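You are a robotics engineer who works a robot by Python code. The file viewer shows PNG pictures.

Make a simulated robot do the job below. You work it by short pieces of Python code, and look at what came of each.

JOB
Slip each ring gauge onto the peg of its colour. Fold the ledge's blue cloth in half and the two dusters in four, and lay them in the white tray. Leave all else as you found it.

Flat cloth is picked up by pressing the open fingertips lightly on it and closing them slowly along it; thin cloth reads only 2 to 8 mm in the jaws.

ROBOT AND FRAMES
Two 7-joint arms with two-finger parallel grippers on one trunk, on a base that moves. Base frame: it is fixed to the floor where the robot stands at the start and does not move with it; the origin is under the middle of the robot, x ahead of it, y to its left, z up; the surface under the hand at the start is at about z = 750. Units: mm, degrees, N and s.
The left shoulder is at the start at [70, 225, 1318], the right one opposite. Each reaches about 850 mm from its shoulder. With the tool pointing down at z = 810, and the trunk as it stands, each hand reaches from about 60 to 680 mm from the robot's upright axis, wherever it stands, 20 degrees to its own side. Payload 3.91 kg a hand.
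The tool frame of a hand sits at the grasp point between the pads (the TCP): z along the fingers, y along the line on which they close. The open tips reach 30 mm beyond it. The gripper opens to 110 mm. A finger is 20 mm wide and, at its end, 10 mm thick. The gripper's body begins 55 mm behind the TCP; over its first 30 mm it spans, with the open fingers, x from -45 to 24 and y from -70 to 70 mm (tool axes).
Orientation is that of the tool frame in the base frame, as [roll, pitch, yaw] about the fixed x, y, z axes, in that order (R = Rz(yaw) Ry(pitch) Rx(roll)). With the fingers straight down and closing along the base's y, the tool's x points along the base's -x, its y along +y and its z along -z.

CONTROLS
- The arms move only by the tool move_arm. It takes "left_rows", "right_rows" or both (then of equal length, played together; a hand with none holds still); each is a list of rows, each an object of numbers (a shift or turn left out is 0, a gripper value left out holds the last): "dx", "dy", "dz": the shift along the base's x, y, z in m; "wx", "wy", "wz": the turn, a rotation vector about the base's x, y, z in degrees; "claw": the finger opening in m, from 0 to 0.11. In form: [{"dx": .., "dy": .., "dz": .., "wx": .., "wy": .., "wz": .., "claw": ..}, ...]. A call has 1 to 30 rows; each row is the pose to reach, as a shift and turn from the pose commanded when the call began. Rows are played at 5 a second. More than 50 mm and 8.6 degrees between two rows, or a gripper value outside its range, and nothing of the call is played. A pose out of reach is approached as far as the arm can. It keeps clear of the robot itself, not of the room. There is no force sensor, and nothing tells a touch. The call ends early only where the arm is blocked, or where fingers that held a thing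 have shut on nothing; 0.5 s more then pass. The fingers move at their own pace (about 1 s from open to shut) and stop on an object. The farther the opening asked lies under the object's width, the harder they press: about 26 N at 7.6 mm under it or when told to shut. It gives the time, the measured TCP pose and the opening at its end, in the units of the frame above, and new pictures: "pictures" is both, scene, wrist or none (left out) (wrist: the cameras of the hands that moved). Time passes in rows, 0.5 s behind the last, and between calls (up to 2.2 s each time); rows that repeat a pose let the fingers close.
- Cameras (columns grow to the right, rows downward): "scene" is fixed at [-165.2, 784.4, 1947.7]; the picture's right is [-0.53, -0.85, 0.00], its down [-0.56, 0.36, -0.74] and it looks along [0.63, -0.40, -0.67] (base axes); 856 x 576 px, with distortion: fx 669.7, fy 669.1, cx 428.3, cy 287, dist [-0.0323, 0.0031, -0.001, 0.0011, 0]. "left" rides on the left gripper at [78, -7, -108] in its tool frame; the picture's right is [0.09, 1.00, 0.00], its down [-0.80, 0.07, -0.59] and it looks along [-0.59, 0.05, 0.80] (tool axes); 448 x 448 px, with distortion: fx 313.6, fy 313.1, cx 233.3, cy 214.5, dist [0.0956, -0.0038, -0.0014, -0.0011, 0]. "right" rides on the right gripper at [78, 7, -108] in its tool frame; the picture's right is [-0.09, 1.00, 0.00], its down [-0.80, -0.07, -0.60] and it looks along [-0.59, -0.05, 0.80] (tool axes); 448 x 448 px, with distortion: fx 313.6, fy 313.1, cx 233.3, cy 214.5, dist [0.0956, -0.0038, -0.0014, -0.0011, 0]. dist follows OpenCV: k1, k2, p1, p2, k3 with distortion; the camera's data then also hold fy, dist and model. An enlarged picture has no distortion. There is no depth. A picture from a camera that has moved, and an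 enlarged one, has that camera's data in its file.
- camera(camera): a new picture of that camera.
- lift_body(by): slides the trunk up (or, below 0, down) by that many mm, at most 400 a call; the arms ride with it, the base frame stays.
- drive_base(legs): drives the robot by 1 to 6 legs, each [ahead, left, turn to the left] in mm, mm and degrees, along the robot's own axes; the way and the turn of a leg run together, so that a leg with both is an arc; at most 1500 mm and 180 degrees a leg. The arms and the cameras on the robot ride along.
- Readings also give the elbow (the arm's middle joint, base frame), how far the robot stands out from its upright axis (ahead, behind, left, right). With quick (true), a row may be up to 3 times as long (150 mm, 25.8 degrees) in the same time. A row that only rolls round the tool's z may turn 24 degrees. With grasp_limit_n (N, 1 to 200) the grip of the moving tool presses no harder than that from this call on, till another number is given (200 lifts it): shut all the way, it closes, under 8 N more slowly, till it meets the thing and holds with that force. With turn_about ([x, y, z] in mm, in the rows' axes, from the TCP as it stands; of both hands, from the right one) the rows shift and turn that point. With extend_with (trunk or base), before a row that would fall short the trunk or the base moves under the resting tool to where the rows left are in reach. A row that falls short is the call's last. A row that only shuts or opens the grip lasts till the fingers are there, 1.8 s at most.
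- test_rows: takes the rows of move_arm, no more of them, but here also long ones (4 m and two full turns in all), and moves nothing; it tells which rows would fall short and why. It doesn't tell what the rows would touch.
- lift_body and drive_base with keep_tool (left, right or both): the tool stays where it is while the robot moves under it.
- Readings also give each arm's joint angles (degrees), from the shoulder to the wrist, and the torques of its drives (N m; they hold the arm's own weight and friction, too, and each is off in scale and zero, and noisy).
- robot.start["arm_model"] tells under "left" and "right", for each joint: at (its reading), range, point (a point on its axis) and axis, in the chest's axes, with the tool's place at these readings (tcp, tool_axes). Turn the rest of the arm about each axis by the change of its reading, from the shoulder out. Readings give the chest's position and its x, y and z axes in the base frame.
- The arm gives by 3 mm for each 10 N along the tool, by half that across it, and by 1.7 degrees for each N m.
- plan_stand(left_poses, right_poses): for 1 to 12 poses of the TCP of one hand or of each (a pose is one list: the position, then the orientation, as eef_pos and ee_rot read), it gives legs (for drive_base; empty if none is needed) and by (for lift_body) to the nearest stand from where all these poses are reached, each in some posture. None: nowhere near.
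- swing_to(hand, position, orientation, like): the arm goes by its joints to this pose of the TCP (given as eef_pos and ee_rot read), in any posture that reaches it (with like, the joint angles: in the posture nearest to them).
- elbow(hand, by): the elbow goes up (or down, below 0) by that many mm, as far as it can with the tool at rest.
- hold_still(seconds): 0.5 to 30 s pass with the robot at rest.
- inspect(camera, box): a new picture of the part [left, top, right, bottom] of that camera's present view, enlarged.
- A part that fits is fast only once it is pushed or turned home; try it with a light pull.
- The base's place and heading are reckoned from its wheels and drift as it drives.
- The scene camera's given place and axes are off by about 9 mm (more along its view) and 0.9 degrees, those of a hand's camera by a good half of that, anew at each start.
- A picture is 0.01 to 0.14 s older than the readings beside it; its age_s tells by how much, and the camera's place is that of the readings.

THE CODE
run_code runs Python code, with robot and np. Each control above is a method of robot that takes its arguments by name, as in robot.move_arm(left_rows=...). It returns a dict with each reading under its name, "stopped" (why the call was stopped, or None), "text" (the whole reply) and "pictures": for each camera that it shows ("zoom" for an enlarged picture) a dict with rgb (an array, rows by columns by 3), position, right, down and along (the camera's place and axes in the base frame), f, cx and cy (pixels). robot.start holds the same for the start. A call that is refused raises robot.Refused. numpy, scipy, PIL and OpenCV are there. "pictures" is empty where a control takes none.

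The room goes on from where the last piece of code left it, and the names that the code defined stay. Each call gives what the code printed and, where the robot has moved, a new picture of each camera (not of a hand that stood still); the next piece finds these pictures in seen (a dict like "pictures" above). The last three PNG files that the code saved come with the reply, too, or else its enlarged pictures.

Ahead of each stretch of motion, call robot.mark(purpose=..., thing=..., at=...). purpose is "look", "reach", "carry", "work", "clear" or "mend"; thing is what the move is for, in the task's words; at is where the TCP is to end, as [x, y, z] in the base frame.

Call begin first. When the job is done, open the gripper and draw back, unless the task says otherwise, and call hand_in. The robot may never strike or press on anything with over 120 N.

Request:
begin()

```text
The code runs in /workdir/runs/start0.
t: 0.0
left_eef_pos: [339.6, 640.6, 1211.0]
left_ee_rot: [-179.9, -0.1, 180.0]
left_gripper_width: 110.0
left_joint angles: [-0.9, 127.4, -20.9, 77.8, -77.4, 41.0, 75.7]
left_joint torques: [6.01, 20.16, 4.93, -3.15, 0.02, -0.04, 0.0]
left_elbow: [91.0, 468.0, 1494.0]
right_eef_pos: [504.8, -121.7, 1260.6]
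right_ee_rot: [-180.0, 0.0, -180.0]
right_gripper_width: 110.0
right_joint angles: [136.0, 21.4, -118.7, 87.8, -83.7, 42.1, 147.7]
right_joint torques: [15.39, -1.95, 5.84, -4.34, -0.14, -0.22, 0.28]
right_elbow: [275.0, -318.0, 1517.0]
trunk travel left (down, up): [-813.0, 127.0]
robot x, y, heading: [0.2, 1.9, -0.2]
stands out: [560.0, 260.0, 710.0, 390.0]
chest position: [4.6, 2.5, 1317.6]
chest axes: [[1.0, 0.0, -0.0035], [0.0, 1.0, -0.0019], [0.0035, 0.0019, 1.0]]
at 0 s; pictures: scene, right, left
```

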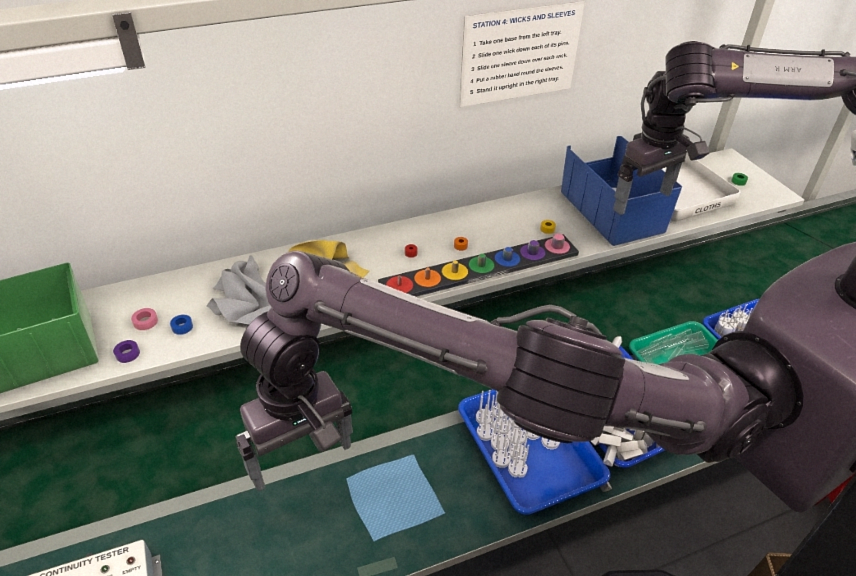

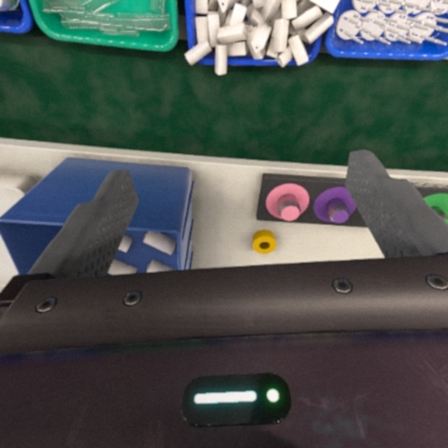

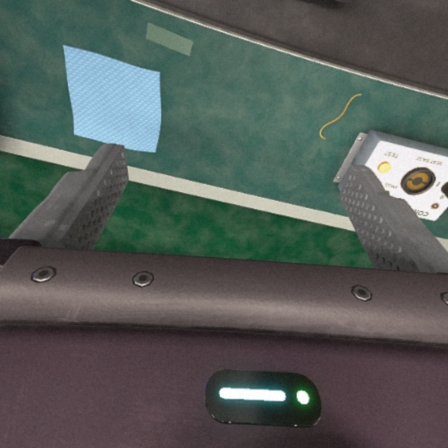

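```python
import numpy as np, cv2
from PIL import Image
print(robot.start.keys())
print(robot.start['arm_model'])
for k,p in robot.start['pictures'].items():
    print(k,{a:b for a,b in p.items() if a!='rgb'})
r=robot.inspect(camera='scene',box=[80,220,400,400])
Image.fromarray(r['pictures']['zoom']['rgb']).save('z1.png')
print(r['text'])
print({a:b for a,b in r['pictures']['zoom'].items() if a!='rgb'}, r['pictures']['zoom']['rgb'].shape)
r=robot.inspect(camera='scene',box=[360,190,620,330])
Image.fromarray(r['pictures']['zoom']['rgb']).save('z2.png')
r=robot.inspect(camera='scene',box=[600,120,856,280])
Image.fromarray(r['pictures']['zoom']['rgb']).save('z3.png')
```

```text
dict_keys(['stopped', 'text', 't', 'left_eef_pos', 'left_ee_rot', 'left_gripper_width', 'left_joint angles', 'left_joint torques', 'left_elbow', 'right_eef_pos', 'right_ee_rot', 'right_gripper_width', 'right_joint angles', 'right_joint torques', 'right_elbow', 'trunk travel left (down, up)', 'robot x, y, heading', 'stands out', 'chest position', 'chest axes', 'pictures', 'arm_model'])
{'left': {'at': [-0.89, 127.35, -20.93, 77.83, -77.36, 40.99, 75.73], 'range': [[-66.0, 170.0], [-23.0, 147.0], [-147.0, 147.0], [2.0, 144.0], [-84.0, 84.0], [-115.0, 115.0], [-172.0, 172.0]], 'point': [[65.4, 152.5, 0.7], [65.4, 222.5, 0.8], [66.1, 293.9, 55.6], [86.2, 465.0, 177.4], [342.1, 587.8, 144.9], [330.3, 635.6, 88.3], [330.5, 635.7, 33.3]], 'axis': [[0.0, -1.0, -0.0019], [0.9999, 0.0, -0.0121], [-0.0074, -0.7938, -0.6082], [-0.3663, 0.5681, -0.737], [0.1889, -0.7301, -0.6567], [-0.9692, -0.2463, -0.005], [-0.0045, -0.0022, 1.0]], 'slides': [False, False, False, False, False, False, False], 'tcp': [331.1, 636.0, -101.7], 'tool_axes': [[-1.0, 0.0002, -0.0045], [0.0002, 1.0, 0.0022], [0.0045, 0.0022, -1.0]]},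 'right': {'at': [135.99, 21.4, -118.74, 87.79, -83.69, 42.14, 147.74], 'range': [[-66.0, 170.0], [-23.0, 147.0], [-147.0, 147.0], [2.0, 144.0], [-84.0, 84.0], [-115.0, 115.0], [-172.0, 172.0]], 'point': [[65.4, -157.5, 0.1], [65.4, -227.5, 0.0], [123.4, -260.5, 60.4], [270.2, -321.0, 199.3], [451.6, -100.4, 191.6], [494.6, -127.1, 136.2], [495.0, -126.9, 81.2]], 'axis': [[0.0, -1.0, -0.0019], [0.7216, 0.0013, -0.6923], [0.6446, -0.3661, 0.6712], [-0.5113, 0.4463, 0.7345], [0.6222, -0.3973, 0.6746], [0.5331, 0.846, 0.0066], [0.0077, 0.003, -1.0]], 'slides': [False, False, False, False, False, False, False], 'tcp': [496.0, -126.5, -53.8], 'tool_axes': [[-1.0, -0.0008, -0.0077], [-0.0008, 1.0, 0.003], [0.0077, 0.003, -1.0]]}}
scene {'position': array([-165.2,  784.4, 1947.7]), 'right': array([-0.5339, -0.8455,  0.    ]), 'down': array([-0.5647,  0.3566, -0.7442]), 'along': array([ 0.6293, -0.3973, -0.6679]), 'f': 669.7, 'cx': 428.3, 'cy': 287.0, 'fy': 669.1, 'dist': array([-0.0323,  0.0031, -0.001 ,  0.0011,  0.    ]), 'model': 'radial', 'age_s': 0.089}
right {'position': array([ 428.2, -115.1, 1369.5]), 'right': array([ 8.780e-02,  9.961e-01, -6.000e-04]), 'down': array([ 0.7998, -0.0701,  0.5962]), 'along': array([ 0.5937, -0.0528, -0.8029]), 'f': 313.6, 'cx': 233.3, 'cy': 214.5, 'fy': 313.1, 'dist': array([ 0.0956, -0.0038, -0.0014, -0.0011,  0.    ]), 'model': 'radial', 'age_s': 0.022}
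left {'position': array([ 262.9,  634.5, 1319.5]), 'right': array([-0.0871,  0.9962, -0.0013]), 'down': array([0.8017, 0.0708, 0.5935]), 'along': array([ 0.5913,  0.0506, -0.8049]), 'f': 313.6, 'cx': 233.3, 'cy': 214.5, 'fy': 313.1, 'dist': array([ 0.0956, -0.0038, -0.0014, -0.0011,  0.    ]), 'model': 'radial', 'age_s': 0.025}
2.64 times; it has an f, cx and cy of its own
{'position': array([-165.2,  784.4, 1947.7]), 'right': array([-0.5339, -0.8455,  0.    ]), 'down': array([-0.5647,  0.3566, -0.7442]), 'along': array([ 0.6293, -0.3973, -0.6679]), 'f': 1769.1, 'cx': 930.8, 'cy': 225.2, 'age_s': 0.089} (575, 856, 3)
at 0 s; pictures: z1.png, z2.png, z3.png
```

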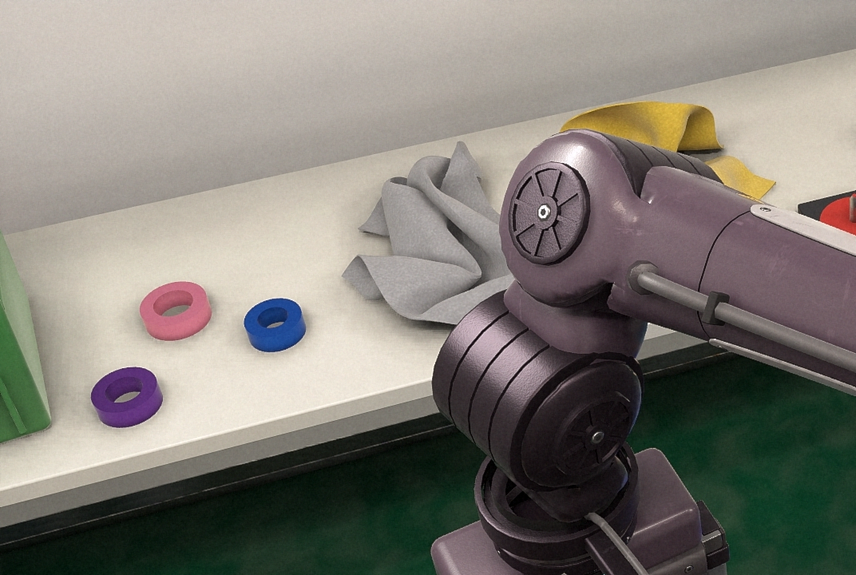

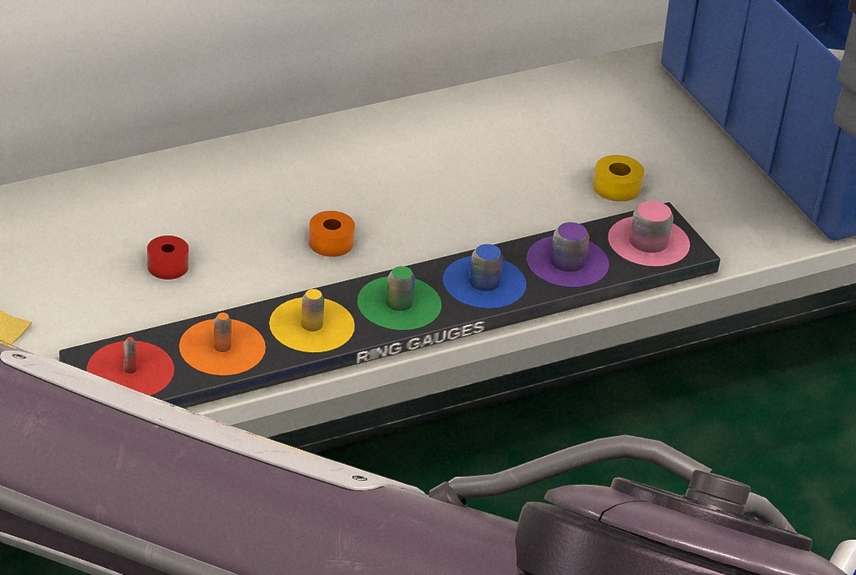

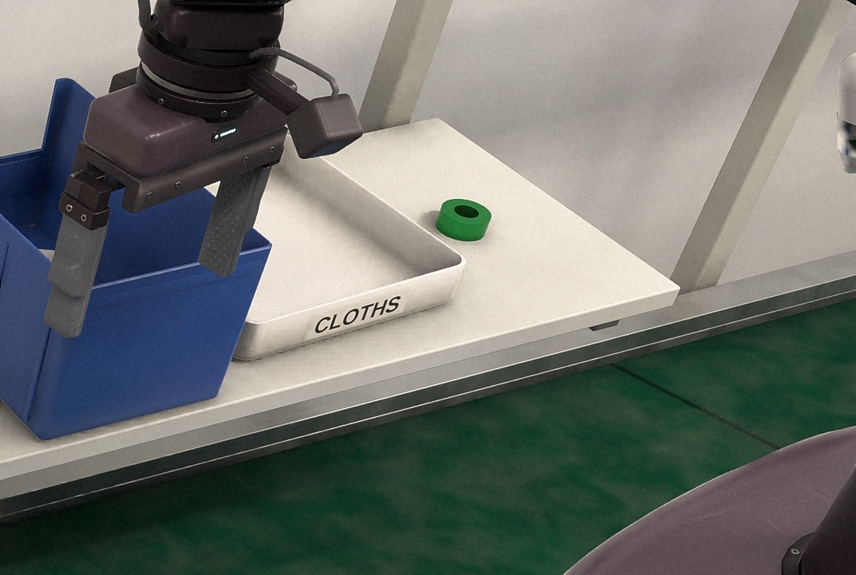

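```python
from scipy.spatial.transform import Rotation as Rot
def ray(p,u,v):
    if 'dist' in p and p.get('dist') is not None:
        K=np.array([[p['f'],0,p['cx']],[0,p.get('fy',p['f']),p['cy']],[0,0,1.]])
        xy=cv2.undistortPoints(np.array([[[u,v]]],float),K,np.array(p['dist'],float)).ravel()
    else:
        xy=np.array([(u-p['cx'])/p['f'],(v-p['cy'])/p['f']])
    d=xy[0]*np.array(p['right'])+xy[1]*np.array(p['down'])+np.array(p['along'])
    return np.array(p['position'],float),d/np.linalg.norm(d)
def onz(p,u,v,z):
    o,d=ray(p,u,v); return o+d*(z-o[2])/d[2]
def proj(p,X):
    X=np.atleast_2d(np.array(X,float))-np.array(p['position'])
    c=np.stack([X@p['right'],X@p['down'],X@p['along']],1)
    if 'dist' in p and p.get('dist') is not None:
        K=np.array([[p['f'],0,p['cx']],[0,p.get('fy',p['f']),p['cy']],[0,0,1.]])
        return cv2.projectPoints(c,np.zeros(3),np.zeros(3),K,np.array(p['dist'],float))[0].reshape(-1,2)
    return np.stack([p['cx']+p['f']*c[:,0]/c[:,2],p['cy']+p['f']*c[:,1]/c[:,2]],1)
def tri(*obs):
    A=np.zeros((3,3));b=np.zeros(3);R=[]
    for p,u,v in obs:
        o,d=ray(p,u,v);M=np.eye(3)-np.outer(d,d);A+=M;b+=M@o;R.append((o,M))
    X=np.linalg.solve(A,b)
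    return X.round(1),[round(float(np.linalg.norm(M@(X-o))),1) for o,M in R]
def zoom(cam,box,name=None):
    p=robot.inspect(camera=cam,box=[int(b) for b in box])['pictures']['zoom']
    if name: Image.fromarray(p['rgb']).save(name)
    return p
np.set_printoptions(suppress=True,precision=1,linewidth=150)
S0=robot.start['pictures']['scene'];R0=robot.start['pictures']['right'];L0=robot.start['pictures']['left']
print('yellow ring',tri((S0,548.5,224),(R0,264,243)))
print('pink peg top',tri((S0,558.5,238),(R0,290,213)))
print('purple peg top',tri((S0,533,244),(R0,340,215)))
for a,b in [((346,478),(157,151)),((413,455),(74,134)),((444,513),(63,45)),((374,541),(160,72))]:
    print('cloth',tri((S0,*a),(L0,*b)))
a=zoom('scene',[300,380,620,576],'z1.png')
b=zoom('right',[170,130,448,290],'z2.png')
c=zoom('scene',[440,0,600,120],'z3.png')
```

```text
yellow ring (array([ 723.5,  -98.4, 1042. ]), [0.0, 0.0])
pink peg top (array([ 657.6,  -66.8, 1060.6]), [2.3, 2.3])
purple peg top (array([ 668.3,   -6.3, 1060.4]), [0.4, 0.4])
cloth (array([453. , 556.1, 928.4]), [7.6, 7.6])
cloth (array([467. , 419.3, 868.4]), [2.1, 2.1])
cloth (array([361.6, 414.1, 815.6]), [6.5, 6.5])
cloth (array([387.7, 542.7, 797.6]), [9.6, 9.6])
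at 0 s; pictures: z1.png, z2.png, z3.png
```

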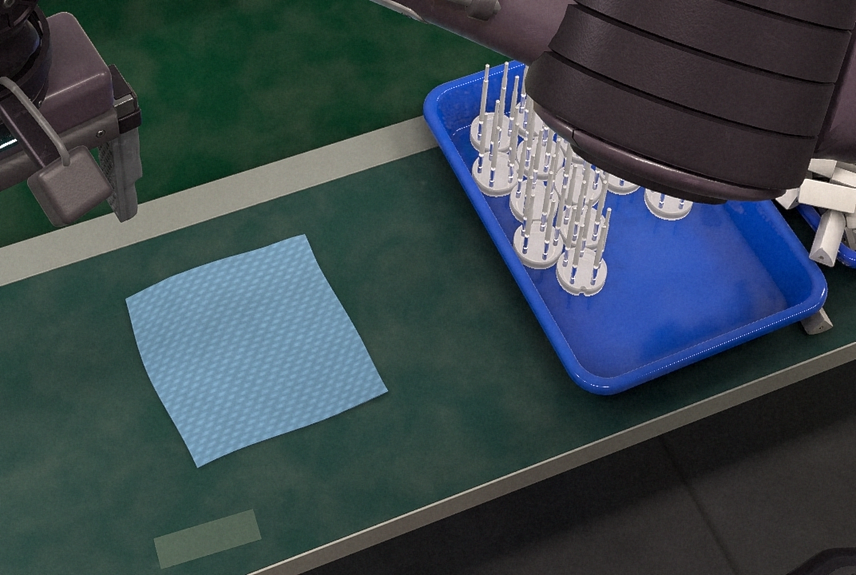

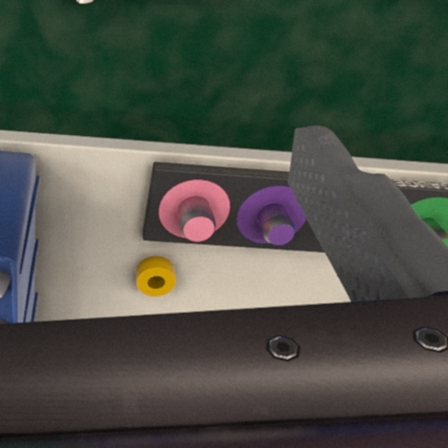

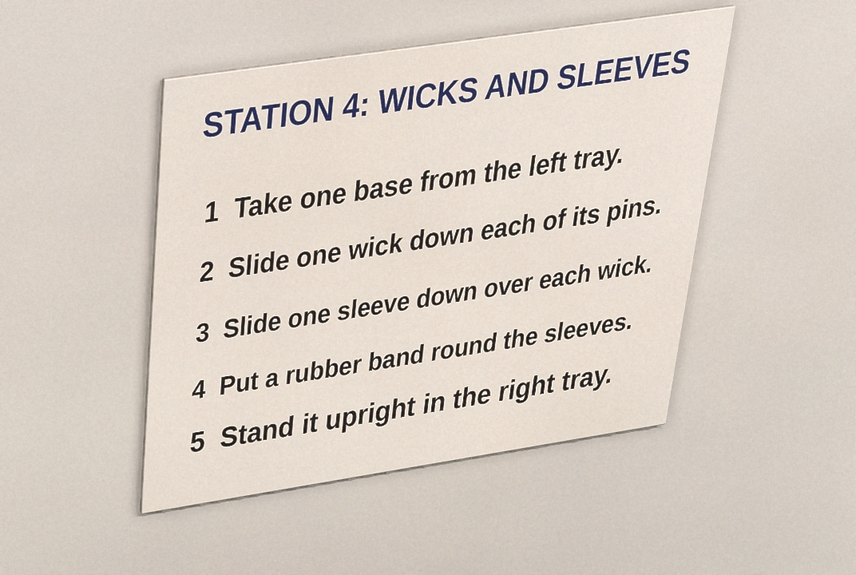

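```python
def topview(p,z,x0,x1,y0,y1,s=1.0,grid=50):
    # image: up = +x, left = +y
    W=int((y1-y0)*s);H=int((x1-x0)*s)
    jj,ii=np.meshgrid(np.arange(W),np.arange(H))
    P=np.stack([x1-ii/s,y1-jj/s,np.full(ii.shape,z,float)],-1).reshape(-1,3)
    X=P-np.array(p['position']);c=np.stack([X@p['right'],X@p['down'],X@p['along']],1)
    x=c[:,0]/c[:,2];y=c[:,1]/c[:,2]
    if 'dist' in p:
        k1,k2,p1,p2,k3=p['dist'];r2=x*x+y*y;g=1+k1*r2+k2*r2*r2
        x,y=x*g+2*p1*x*y+p2*(r2+2*x*x),y*g+p1*(r2+2*y*y)+2*p2*x*y
    u=(p['cx']+p['f']*x).reshape(H,W).astype('f4');v=(p['cy']+p.get('fy',p['f'])*y).reshape(H,W).astype('f4')
    u[(c[:,2]<=0).reshape(H,W)]=-10
    im=cv2.remap(np.ascontiguousarray(p['rgb']),u,v,cv2.INTER_CUBIC)
    if grid:
        ov=im.copy()
        for gx in range(int(np.ceil(x0/grid))*grid,int(x1)+1,grid):
            i=int(round((x1-gx)*s));cv2.line(ov,(0,i),(W,i),(255,0,0),1)
        for gy in range(int(np.ceil(y0/grid))*grid,int(y1)+1,grid):
            j=int(round((y1-gy)*s));cv2.line(ov,(j,0),(j,H),(255,0,0),1)
        im=cv2.addWeighted(im,0.7,ov,0.3,0)
        for gx in range(int(np.ceil(x0/grid))*grid,int(x1)+1,grid):
            cv2.putText(im,str(gx),(2,int(round((x1-gx)*s))-2),0,0.38,(255,0,0),1)
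        for gy in range(int(np.ceil(y0/grid))*grid,int(y1)+1,grid):
            cv2.putText(im,str(gy),(int(round((y1-gy)*s))+2,11),0,0.38,(255,0,0),1)
    return im
def save(im,n): Image.fromarray(im).save(n)
save(topview(S0,1030,500,950,-750,1000,0.8,100),'z1.png')
save(topview(S0,750,150,900,-500,1000,0.8,100),'z2.png')
for n,uv in dict(a=(346,478),b=(413,455),c=(444,513),d=(374,541)).items(): print(n,onz(S0,*uv,750))
for n,uv in dict(a=(157,151),b=(74,134),c=(63,45),d=(160,72)).items(): print(n,onz(L0,*uv,750))
```

```text
a [559.6 525.3 750. ]
b [534.1 381.  750. ]
c [388.  399.1 750. ]
d [409.9 542.9 750. ]
a [541.3 509.1 750. ]
b [522.8 360.7 750. ]
c [378.1 378.1 750. ]
d [399.2 523.8 750. ]
at 0 s; pictures: z1.png, z2.png
```

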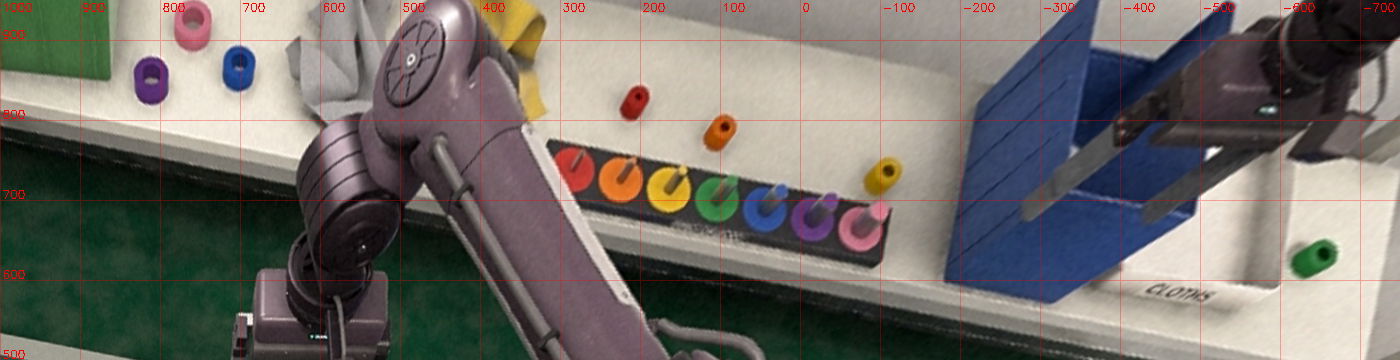

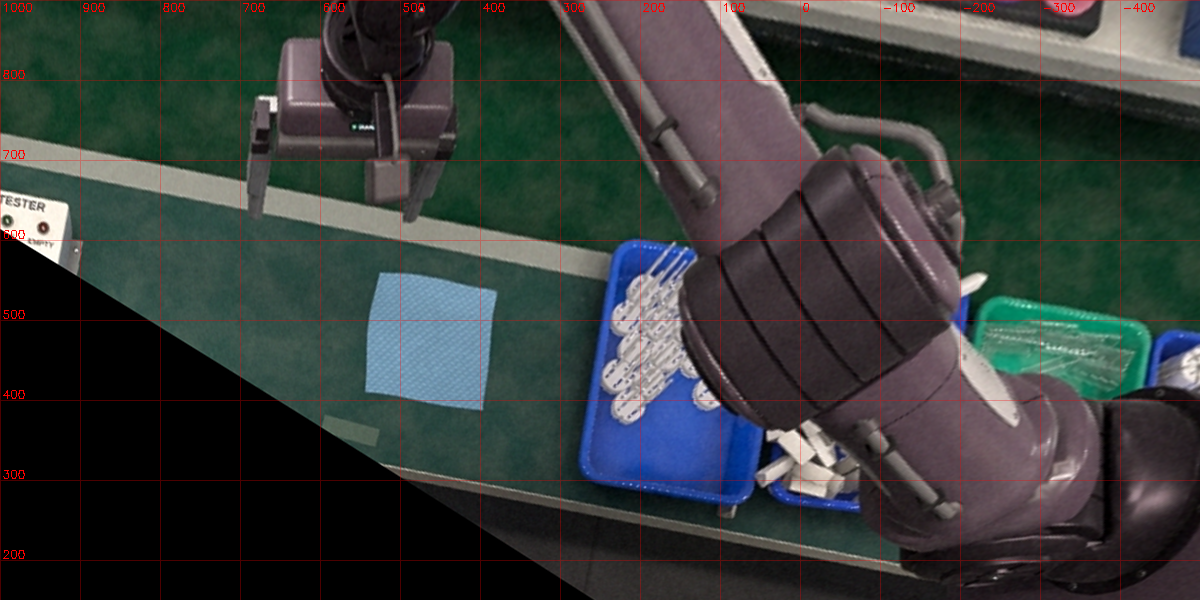

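```python
def bright(im,g=0.55): return (255*(im/255.)**g).astype('u1')
a=zoom('scene',[560,400,856,576]);save(bright(a['rgb']),'z1.png')
b=zoom('left',[150,0,448,200]);save(bright(b['rgb']),'z2.png')
c=zoom('scene',[0,0,428,288]);save(c['rgb'],'z3.png')
for P in [[815,210,1060],[780,105,1060],[915,760,1060],[865,705,1060]]:
    print(P,robot.plan_stand(left_poses=[P+[180,0,180]])['text'])
print(robot.plan_stand(right_poses=[[625,-640,1060,180,0,180]])['text'])
print(robot.plan_stand(right_poses=[[725,-98,1060,180,0,180]])['text'])
```

```text
[815, 210, 1060] legs: [[225.0, 0.0, 0.0]]
by: 0.0
[780, 105, 1060] legs: [[225.0, 0.0, 0.0]]
by: 0.0
[915, 760, 1060] legs: None
by: None
[865, 705, 1060] legs: [[225.0, 150.0, 0.0], [0.0, 0.0, -30.0]]
by: 0.0
legs: [[150.0, -75.0, 0.0]]
by: 0.0
legs: [[150.0, 0.0, 0.0]]
by: 0.0
at 0 s; pictures: scene, z1.png, z2.png, z3.png
```

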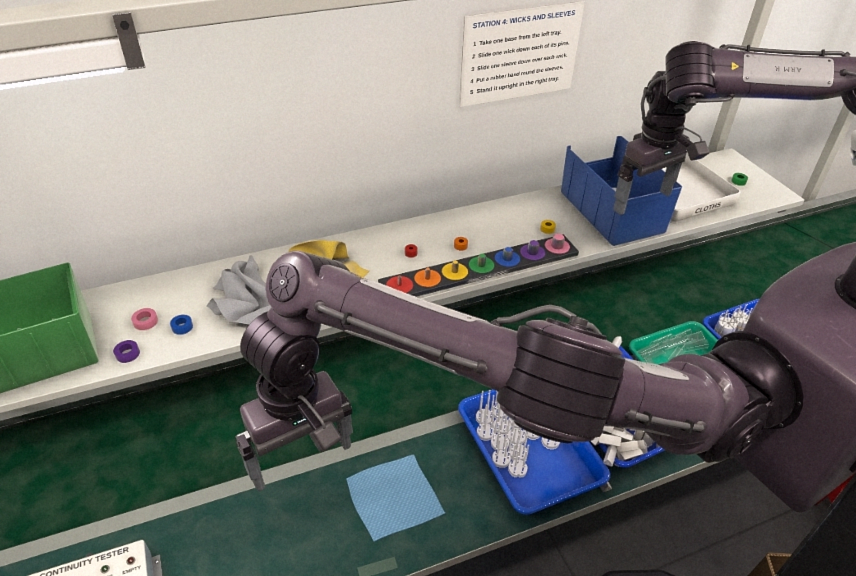

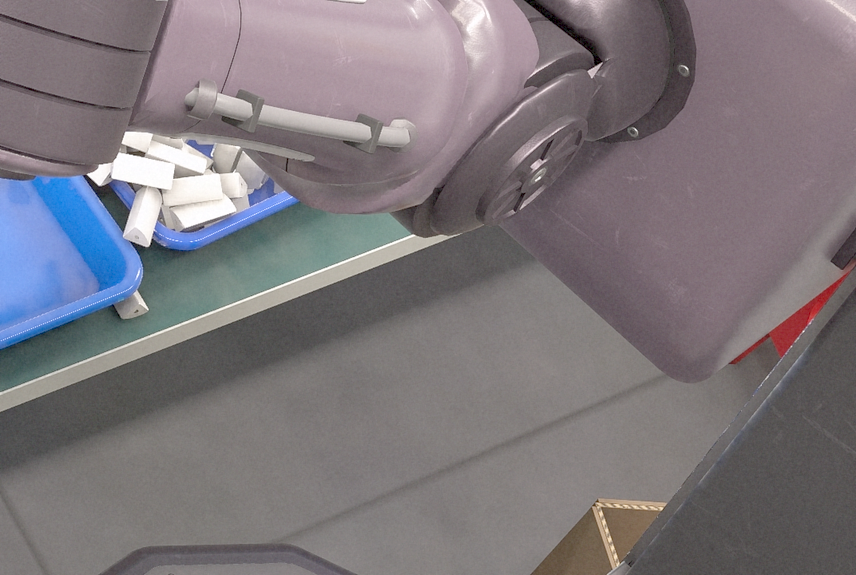

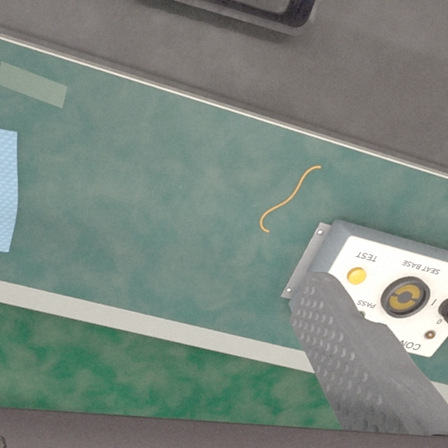

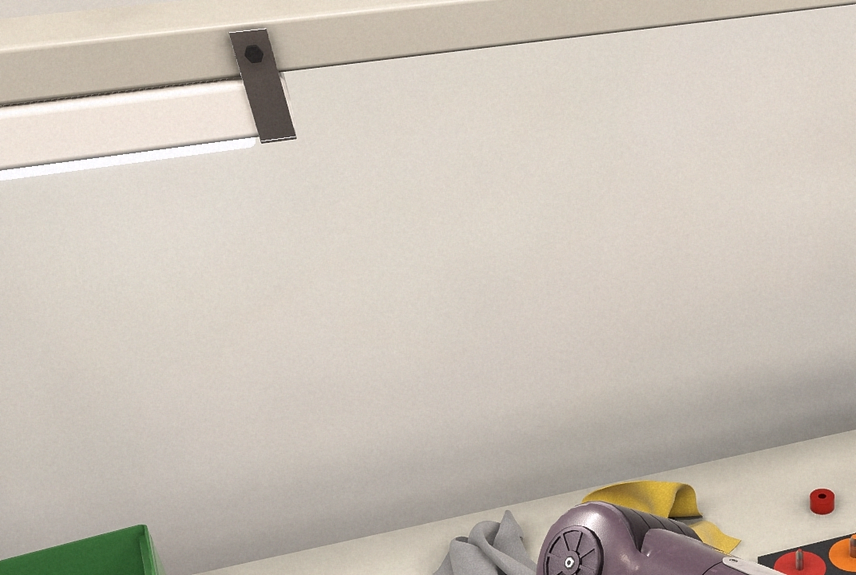

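```python
def ang(a,b): d=b-a; return np.degrees(np.arctan2(d[0],d[1]))
a=onz(L0,137,0,750);b=onz(L0,447,94,750);print('ledge front L',a,b,ang(a,b))
a=onz(L0,0,136,750);b=onz(L0,355,217,750);print('ledge back L',a,b,ang(a,b))
a=onz(R0,0,139,1030);b=onz(R0,447,171,1030);print('shelf front R',a,b,ang(a,b))
a=onz(S0,0,410,1030);b=onz(S0,803,200,1030);print('shelf front S',b,a,ang(b,a))
a=onz(S0,80,290,1030);b=onz(S0,731,149,1030);print('shelf back S',b,a,ang(b,a))
a=onz(S0,412,574,750);b=onz(S0,705,463,750);print('ledge front S',b,a,ang(b,a))
AM=robot.start['arm_model']
def fk_chest(side,q):
    m=AM[side];T=np.eye(4);pts=[]
    for i in range(7):
        ax=np.array(m['axis'][i]);ax=ax/np.linalg.norm(ax);p=np.array(m['point'][i])
        pts.append(T[:3,:3]@p+T[:3,3])
        R=Rot.from_rotvec(ax*np.radians(q[i]-m['at'][i])).as_matrix()
        A=np.eye(4);A[:3,:3]=R;A[:3,3]=p-R@p;T=T@A
    return T[:3,:3]@np.array(m['tcp'])+T[:3,3],T[:3,:3]@np.array(m['tool_axes']).T,np.array(pts)
for s in ['left','right']:
    p,R,pts=fk_chest(s,[0]*7);print(s,p,R,pts,sep='\n')
p1=zoom('scene',[600,180,856,330],'z1.png')
r=robot.camera(camera='right');save(cv2.resize(bright(r['pictures']['right']['rgb'],0.8),None,fx=2,fy=2,interpolation=cv2.INTER_CUBIC),'z2.png')
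```

```text
ledge front L [308.  497.6 750. ] [ 397.6 1008.2  750. ] 9.960786896939645
ledge back L [541.8 231.4 750. ] [664.4 942.5 750. ] 9.782953563592532
shelf front R [ 554.6 -382.6 1030. ] [ 637.8  119.2 1030. ] 9.42241180236959
shelf front S [ 481.4 -697.1 1030. ] [ 824.7 1033.8 1030. ] 11.219144579479973
shelf back S [ 734.7 -744.5 1030. ] [1074.6  851.1 1030. ] 12.027103550610548
ledge front S [ 191.2 -121.4  750. ] [317.2 515.3 750. ] 11.192852545962605
left
[  68.4  224.1 -849.3]
[[-1.  0.  0.]
 [ 0.  1.  0.]
 [-0.  0. -1.]]
[[  65.4  152.5    0.7]
 [  65.4  222.5    0.8]
 [  65.7  222.7  -89.2]
 [  86.4  223.1 -299.2]
 [  67.5  223.7 -584.2]
 [  67.8  223.9 -659.3]
 [  68.   223.9 -714.3]]
right
[  68.4 -225.9 -850.1]
[[-1. -0.  0.]
 [-0.  1.  0.]
 [-0.  0. -1.]]
[[  65.4 -157.5    0.1]
 [  65.4 -227.5   -0.1]
 [  65.7 -227.4  -90.1]
 [  86.5 -226.9 -300. ]
 [  67.5 -226.4 -585.1]
 [  67.8 -226.2 -660.1]
 [  68.  -226.1 -715.1]]
at 0 s; pictures: z1.png, z2.png
```

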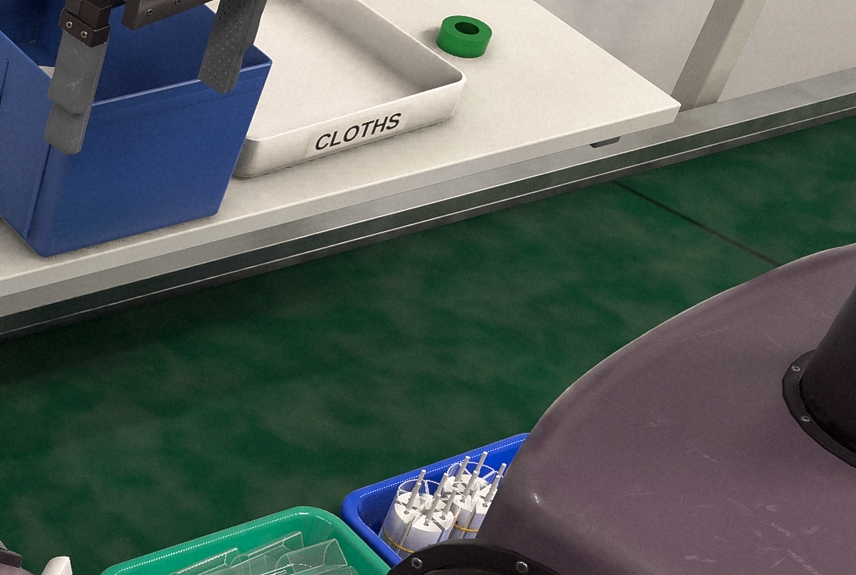

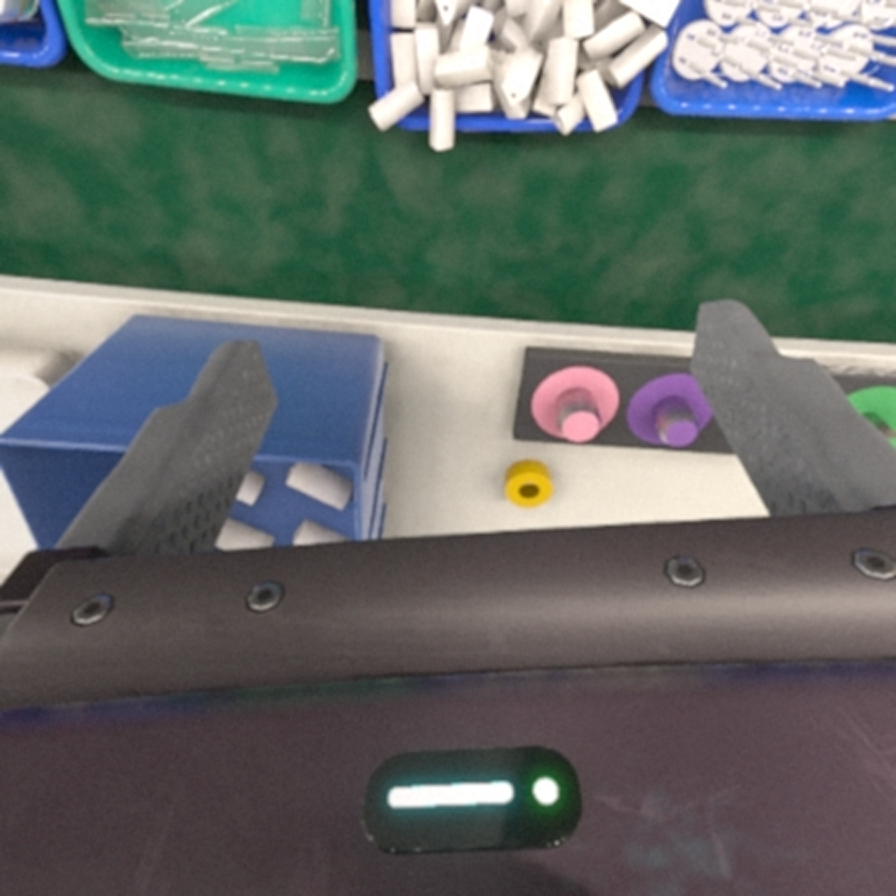

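```python
ZA=zoom('scene',[555,120,755,255],'z1.png')
ZB=zoom('scene',[220,370,400,500],'z2.png')
ZC=zoom('right',[0,120,224,344],'z3.png')
for s in ['left']:
    m=AM[s]
    T=np.eye(3)
    for i in range(7):
        ax=np.array(m['axis'][i]);print(i,np.round(T@ax,2).tolist());T=T@Rot.from_rotvec(ax*np.radians(-m['at'][i])).as_matrix()
```

```text
0 [0.0, -1.0, -0.0]
1 [1.0, -0.0, 0.0]
2 [-0.0, -0.0, 1.0]
3 [-0.0, -1.0, -0.0]
4 [1.0, -0.0, 0.0]
5 [-0.0, -1.0, -0.0]
6 [-0.0, -0.0, 1.0]
at 0 s; pictures: z1.png, z2.png, z3.png
```

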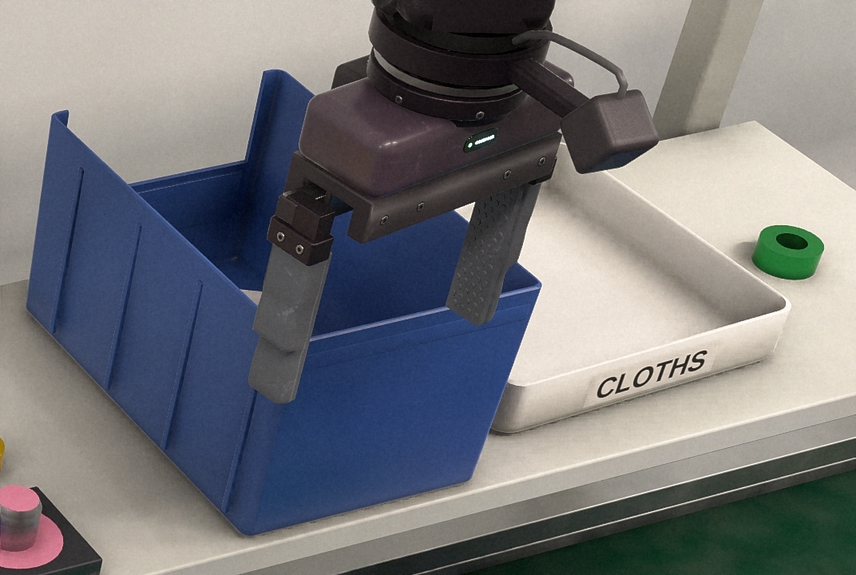

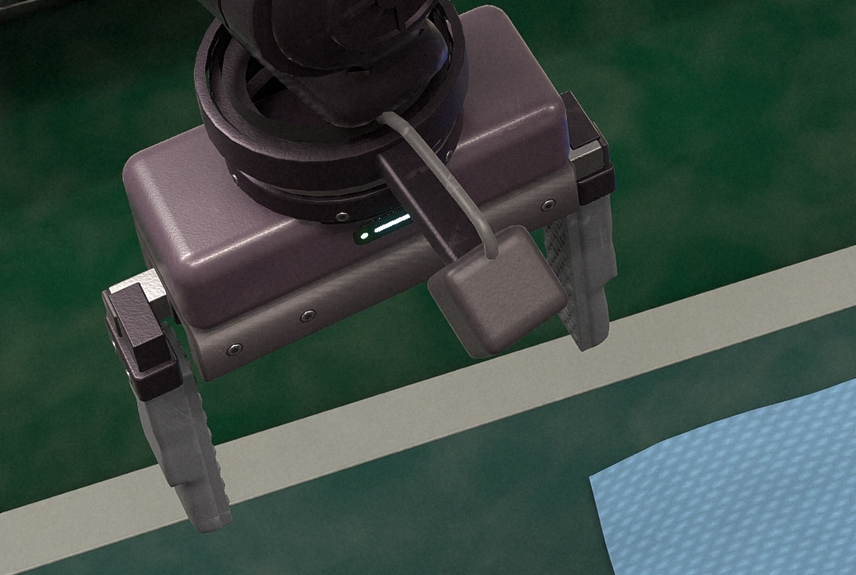

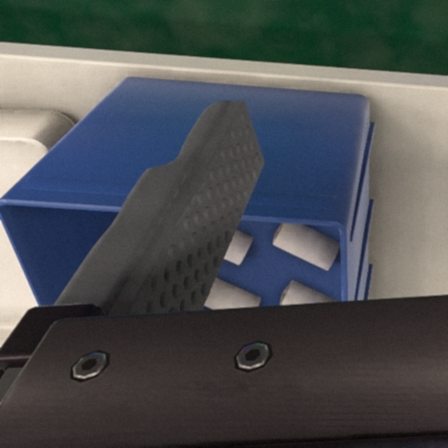

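```python
from scipy.optimize import least_squares
def corr(p,d):
    q=dict(p);R=Rot.from_rotvec(np.radians(d[3:])).as_matrix()
    q['position']=np.array(p['position'])+d[:3]
    for k in ['right','down','along']: q[k]=R@np.array(p[k])
    return q
rt=np.array(robot.start['right_eef_pos']);lt=np.array(robot.start['left_eef_pos'])
known=[(ZA,(295,401),rt+[-8,55,-30]),(ZA,(477,326),rt+[-8,-55,-30]),(ZB,(230,524),lt+[-8,55,-30]),(ZB,(583,351),lt+[-8,-55,-30])]
pairs=[((ZA,471,481),(ZC,127,78),'r'),((ZA,247,535),(ZC,368,95),'r'),((ZA,542,286),(ZC,1,202),'r'),((S0,548.5,224),(R0,264,245),'r'),((S0,558.5,238),(R0,290,213),'r'),((S0,533,244),(R0,340,215),'r')]
cl=[((346,478),(157,151)),((413,455),(74,134)),((444,513),(63,45)),((374,541),(160,72))]
def res(x):
    ds,dl,dr=x[:6],x[6:12],x[12:18];zl=x[18];r=[]
    r+=list(ds[:3]/6)+list(ds[3:]/0.7)+list(dl[:3]/3)+list(dl[3:]/0.35)+list(dr[:3]/3)+list(dr[3:]/0.35)+[(zl-750)/5]
    for p,uv,X in known: r+=list((proj(corr(p,ds),X)[0]-uv)/6)
    for a,b,_ in pairs:
        o1,d1=ray(corr(a[0],ds),*a[1:]);o2,d2=ray(corr(b[0],dr),*b[1:]);n=np.cross(d1,d2);r.append((o1-o2)@n/np.linalg.norm(n)/2)
    for a,b in cl: r+=list((onz(corr(S0,ds),*a,zl)-onz(corr(L0,dl),*b,zl))[:2]/3)
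    S=corr(S0,ds)
    for a,b,z in [((803,200),(0,410),1030),((731,149),(80,290),1030),((705,463),(412,574),750)]: r.append((ang(onz(S,*a,z),onz(S,*b,z))-9.8)/0.3)
    return np.array(r)
x0=np.zeros(19);x0[18]=750
f=least_squares(res,x0);print(np.round(f.x,2).tolist(),f.cost);print(np.round(f.fun[19:],1))
DS=f.x[:6].copy()
TH=np.radians(9.8)
def uv(P): P=np.array(P,float);return np.array([P[0]*np.cos(TH)-P[1]*np.sin(TH),P[0]*np.sin(TH)+P[1]*np.cos(TH),*P[2:]])
def xy(U): U=np.array(U,float);return np.array([U[0]*np.cos(TH)+U[1]*np.sin(TH),-U[0]*np.sin(TH)+U[1]*np.cos(TH),*U[2:]])
for a,b,_ in pairs:
    X,e=tri((corr(a[0],DS),*a[1:]),(corr(b[0],f.x[12:18]),*b[1:]));print(X,uv(X),e)
S=corr(S0,DS)
for n,p_,z in [('red',(411,248),1045),('orange',(461,240.5),1045),('yellow',(548,224),1045),('green',(739.5,176.5),1045),('blue',(181,320.5),1045),('purple',(126,348),1045),('pink',(144,315.5),1045),('redpeg',(399,278),1060),('pinkpeg',(558.5,238),1060),('grey',(240,295),1040),('yel',(325,255),1040),('shelffront',(300,342),1030),('shelfback',(400,221),1030),('trayFR',(739,193),1065),('trayFL',(673,211),1065),('trayBR',(687,156),1065)]:
    X=onz(S,*p_,z);print(n,X,uv(X))
```

```text
[5.78, -13.55, -4.99, -0.83, 0.7, 0.82, 1.17, -0.27, 0.32, 0.0, -0.2, 0.05, -2.27, -2.38, 1.39, -0.1, 0.01, -0.31, 750.85] 11.50226895503516
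[ 0.2 -0.2  0.   0.3  1.3 -1.  -0.5  0.4 -0.6  0.  -0.5  0.5 -0.5  0.6  1.1 -0.6 -0.1  0.9  0.1  0.2 -0.7 -0.5 -1.1  0.6  0.5]
[ 574.5 -323.  1037. ] [ 621.1 -220.5 1037. ] [0.6, 0.6]
[ 597.6 -184.7 1039.4] [ 620.3  -80.3 1039.4] [0.0, 0.0]
[ 565.1 -315.7 1167.8] [ 610.6 -214.9 1167.8] [0.5, 0.5]
[ 721.5 -103.3 1047.7] [ 728.6   21.  1047.7] [0.5, 0.5]
[ 653.6  -71.5 1067.3] [ 656.2   40.8 1067.3] [0.5, 0.5]
[ 664.4  -11.8 1066. ] [ 656.7  101.5 1066. ] [0.6, 0.6]
red [ 805.5  204.6 1045. ] [ 758.9  338.7 1045. ]
orange [ 773.5   97.6 1045. ] [ 745.6  227.8 1045. ]
yellow [ 725.5 -105.2 1045. ] [ 732.8   19.8 1045. ]
green [ 640.1 -652.  1045. ] [ 741.8 -533.6 1045. ]
blue [ 835.1  690.3 1045. ] [ 705.5  822.4 1045. ]
purple [ 815.5  796.7 1045. ] [ 668.   923.9 1045. ]
pink [ 883.9  747.3 1045. ] [ 743.8  886.9 1045. ]
redpeg [ 718.9  283.  1060. ] [ 660.3  401.3 1060. ]
pinkpeg [ 659.7  -78.3 1060. ] [ 663.4   35.2 1060. ]
grey [ 852.7  568.7 1040. ] [ 743.4  705.6 1040. ]
yel [ 881.9  370.9 1040. ] [ 805.9  515.6 1040. ]
shelffront [ 684.5  514.5 1030. ] [ 587.   623.5 1030. ]
shelfback [ 919.1  167.2 1030. ] [ 877.3  321.2 1030. ]
trayFR [ 574.4 -559.8 1065. ] [ 661.3 -453.9 1065. ]
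trayFL [ 601.5 -365.6 1065. ] [ 655.  -257.9 1065. ]
trayBR [ 754.9 -579.8 1065. ] [ 842.5 -442.8 1065. ]
at 0 s; pictures: none, as the robot has not moved
```

```python
def Rtool(yaw=0,tilt=0,roll=0):
    # yaw: hand's heading (camera side behind); tilt>0: fingers point ahead; roll>0: fingers point to the hand's left
    R0_=np.diag([-1.,1,-1])
    return Rot.from_euler('z',yaw,degrees=True).as_matrix()@Rot.from_euler('y',-tilt,degrees=True).as_matrix()@Rot.from_euler('x',roll,degrees=True).as_matrix()@R0_
def ik(side,P,R,stand,q0=None,zc=1317.6,n=4):
    # stand = (x,y,heading) in the same frame as P,R
    Rb=Rot.from_euler('z',stand[2],degrees=True).as_matrix()
    Pc=Rb.T@(np.array(P,float)-[stand[0],stand[1],zc])-[4.6,0.5,0];Rc=Rb.T@R
    rg=np.array(AM[side]['range']);best=None;rs=np.random.RandomState(0)
    for k in range(n):
        qs=np.array(AM[side]['at'] if q0 is None else q0,float)+(rs.randn(7)*25 if k else 0);qs=np.clip(qs,rg[:,0]+3,rg[:,1]-3)
        def r_(q):
            p,Rr,_=fk_chest(side,q);return np.r_[p-Pc,Rot.from_matrix(Rr@Rc.T).as_rotvec()*300,(q-qs)*0.002]
        f=least_squares(r_,qs,bounds=(rg[:,0]+2,rg[:,1]-2),max_nfev=60)
        e=np.linalg.norm(f.fun[:6])
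        if best is None or e<best[0]: best=(e,f.x)
        if e<0.3: break
    return round(float(best[0]),1),best[1].round(0)
T=dict(red=(755,338),orange=(742,228),yellow=(729,21),green=(738,-530),blue=(703,822),purple=(665,923),pink=(741,886))
PG={n:(657,405-60.7*i) for i,n in enumerate(['red','orange','yellow','green','blue','purple','pink'])}
A=(140,0,0)
for yaw in [0,-20]:print('green',yaw,ik('right',[*T['green'],1068],Rtool(yaw),A))
for n in ['red','orange','yellow']:
    print(n,ik('left',[*T[n],1068],Rtool(0),A),ik('left',[*PG[n],1078],Rtool(0),A),ik('left',[*PG[n],1150],Rtool(0),A))
for B in [(140,330,-20),(150,310,-25)]:
  print(B,'green peg',ik('right',[*PG['green'],1078],Rtool(0),B))
  for n in ['blue','purple','pink']:
    print(n,ik('left',[*T[n],1068],Rtool(0),B),ik('left',[*PG[n],1078],Rtool(0),B),ik('left',[*PG[n],1150],Rtool(0),B))
```

```text
green 0 (4.4, array([  97.,   30., -145.,   19.,  -75.,   50.,   83.]))
green -20 (4.4, array([  97.,   30., -145.,   19.,  -75.,   50.,  103.]))
red (22.8, array([-64., 145.,  41.,  69., -62.,  31., 124.])) (0.0, array([-47., 136.,  21.,  87., -56.,  32., 125.])) (0.0, array([-38., 140.,  19.,  87., -61.,  39., 122.]))
orange (41.9, array([-64., 145.,  51.,  83., -63.,  23., 137.])) (0.0, array([-48., 140.,  26.,  93., -55.,  30., 134.])) (0.0, array([-39., 142.,  25.,  92., -62.,  37., 131.]))
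yellow (138.0, array([-64., 145.,  61., 101., -56.,  16., 158.])) (0.0, array([-51., 143.,  33.,  96., -57.,  28., 142.])) (0.0, array([-42., 144.,  34.,  95., -63.,  35., 139.]))
(140, 330, -20) green peg (0.0, array([ 110.,  -11., -120.,   63.,  -68.,   33.,  146.]))
blue (0.0, array([-19., 112., -11.,  73., -66.,  29., 100.])) (127.0, array([-64., 145.,  63., 101., -62.,  19., 170.])) (115.7, array([-64., 145.,  73.,  98., -72.,  22., 170.]))
purple (0.0, array([-15., 109., -22.,  58., -67.,  35.,  84.])) (173.9, array([-64., 145.,  64., 101., -57.,  18., 170.])) (163.2, array([-64., 145.,  73.,  99., -67.,  21., 170.]))
pink (0.0, array([-48., 119.,  -5.,  49., -53.,  50.,  99.])) (221.5, array([-64., 145.,  64., 102., -53.,  17., 170.])) (211.2, array([-64., 145.,  73., 100., -62.,  20., 170.]))
(150, 310, -25) green peg (0.0, array([ 110.,  -21., -120.,   57.,  -68.,   36.,  145.]))
blue (0.0, array([  7., 110., -38.,  72., -68.,  28.,  95.])) (88.3, array([-64., 145.,  62.,  98., -67.,  21., 170.])) (74.1, array([-64., 145.,  73.,  95., -79.,  23., 170.]))
purple (0.0, array([  5., 108., -47.,  55., -65.,  38.,  80.])) (132.6, array([-64., 145.,  63.,  98., -63.,  21., 170.])) (120.1, array([-64., 145.,  73.,  96., -74.,  23., 170.]))
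pink (0.0, array([-39., 111., -12.,  44., -60.,  48.,  88.])) (178.7, array([-64., 145.,  64.,  99., -59.,  20., 170.])) (167.2, array([-64., 145.,  73.,  96., -68.,  22., 170.]))
at 0 s; pictures: none, as the robot has not moved
```

```python
QL=[110,15,120,65,68,33,-130]
for n in ['red','orange','yellow']:
    print(n,ik('left',[*T[n],1068],Rtool(0),A,QL),ik('left',[*PG[n],1078],Rtool(0),A,QL),ik('left',[*PG[n],1150],Rtool(0),A,QL))
for B in [(140,330,-20),(150,310,-25)]:
  print(B)
  for n in ['blue','purple','pink']:
    print(n,ik('left',[*T[n],1068],Rtool(0),B,QL),ik('left',[*PG[n],1078],Rtool(0),B,QL),ik('left',[*PG[n],1150],Rtool(0),B,QL))
for A2 in [(150,-20,0),(150,-20,-5),(160,0,0)]:
  for zc in [1317,1270]:
    print(A2,zc,ik('right',[*T['green'],1068],Rtool(0),A2,zc=zc),ik('right',[*T['green'],1150],Rtool(0),A2,zc=zc))
```

```text
red (0.0, array([ 108.,   -7.,  128.,   58.,   68.,   34., -142.])) (0.0, array([ 111.,  -12.,  116.,   84.,   71.,   23., -161.])) (0.0, array([ 118.,  -12.,  114.,   83.,   76.,   30., -159.]))
orange (0.0, array([ 114.,  -21.,  136.,   70.,   62.,   33., -138.])) (0.0, array([ 118.,  -19.,  126.,   91.,   63.,   26., -160.])) (0.0, array([ 126.,  -19.,  125.,   91.,   68.,   34., -158.]))
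yellow (32.9, array([ 96., -21., 143.,  19.,  82.,  51., -87.])) (0.0, array([ 128.,  -21.,  142.,   97.,   50.,   30., -161.])) (0.0, array([ 136.,  -21.,  141.,   97.,   55.,   39., -158.]))
(140, 330, -20)
blue (0.0, array([ 104.,   26.,  102.,   69.,   78.,   19., -165.])) (72.5, array([ 96., -21., 145.,  21.,  82.,  51., -68.])) (89.0, array([108., -21., 145.,  32.,  82.,  47., -75.]))
purple (0.0, array([ 107.,   45.,  102.,   52.,   78.,   25., -169.])) (48.5, array([ 89., -21., 145.,   4.,  82.,  54., -58.])) (80.4, array([ 97., -21., 145.,  10.,  82.,  50., -61.]))
pink (0.0, array([ 104.,   49.,  115.,   32.,   78.,   35., -153.])) (56.3, array([ 90., -21., 145.,   4.,  82.,  49., -58.])) (78.5, array([ 95., -21., 145.,   4.,  82.,  48., -57.]))
(150, 310, -25)
blue (0.0, array([ 106.,   35.,   99.,   69.,   77.,   19., -170.])) (89.0, array([107., -21., 145.,  44.,  82.,  48., -78.])) (86.1, array([119., -21., 145.,  55.,  82.,  46., -85.]))
purple (0.0, array([ 110.,   57.,   98.,   47.,   79.,   25., -170.])) (68.9, array([ 98., -21., 145.,  23.,  82.,  51., -64.])) (83.4, array([109., -21., 145.,  34.,  82.,  47., -71.]))
pink (0.0, array([ 111.,   58.,  114.,   34.,   74.,   40., -161.])) (40.8, array([ 90., -21., 145.,   6.,  82.,  54., -54.])) (71.4, array([ 99., -21., 145.,  13.,  82.,  50., -58.]))
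(150, -20, 0) 1317 (0.0, array([ 103.,   37., -138.,   34.,  -75.,   38.,   88.])) (5.4, array([ 113.,   34., -145.,   35.,  -82.,   44.,   84.]))
(150, -20, 0) 1270 (0.0, array([ 109.,   34., -145.,   34.,  -78.,   45.,   87.])) (22.8, array([ 121.,   37., -145.,   43.,  -82.,   41.,   88.]))
(150, -20, -5) 1317 (1.6, array([  97.,   23., -145.,   20.,  -75.,   51.,   86.])) (11.9, array([ 108.,   25., -145.,   27.,  -82.,   48.,   83.]))
(150, -20, -5) 1270 (6.1, array([ 102.,   23., -145.,   21.,  -81.,   50.,   82.])) (24.8, array([ 117.,   28., -145.,   36.,  -82.,   46.,   86.]))
(160, 0, 0) 1317 (0.0, array([ 104.,   38., -139.,   34.,  -75.,   39.,   86.])) (7.2, array([ 114.,   37., -145.,   35.,  -82.,   43.,   82.]))
(160, 0, 0) 1270 (0.0, array([ 108.,   36., -145.,   32.,  -79.,   45.,   83.])) (25.4, array([ 122.,   40., -145.,   43.,  -82.,   39.,   86.]))
at 0 s; pictures: none, as the robot has not moved
```

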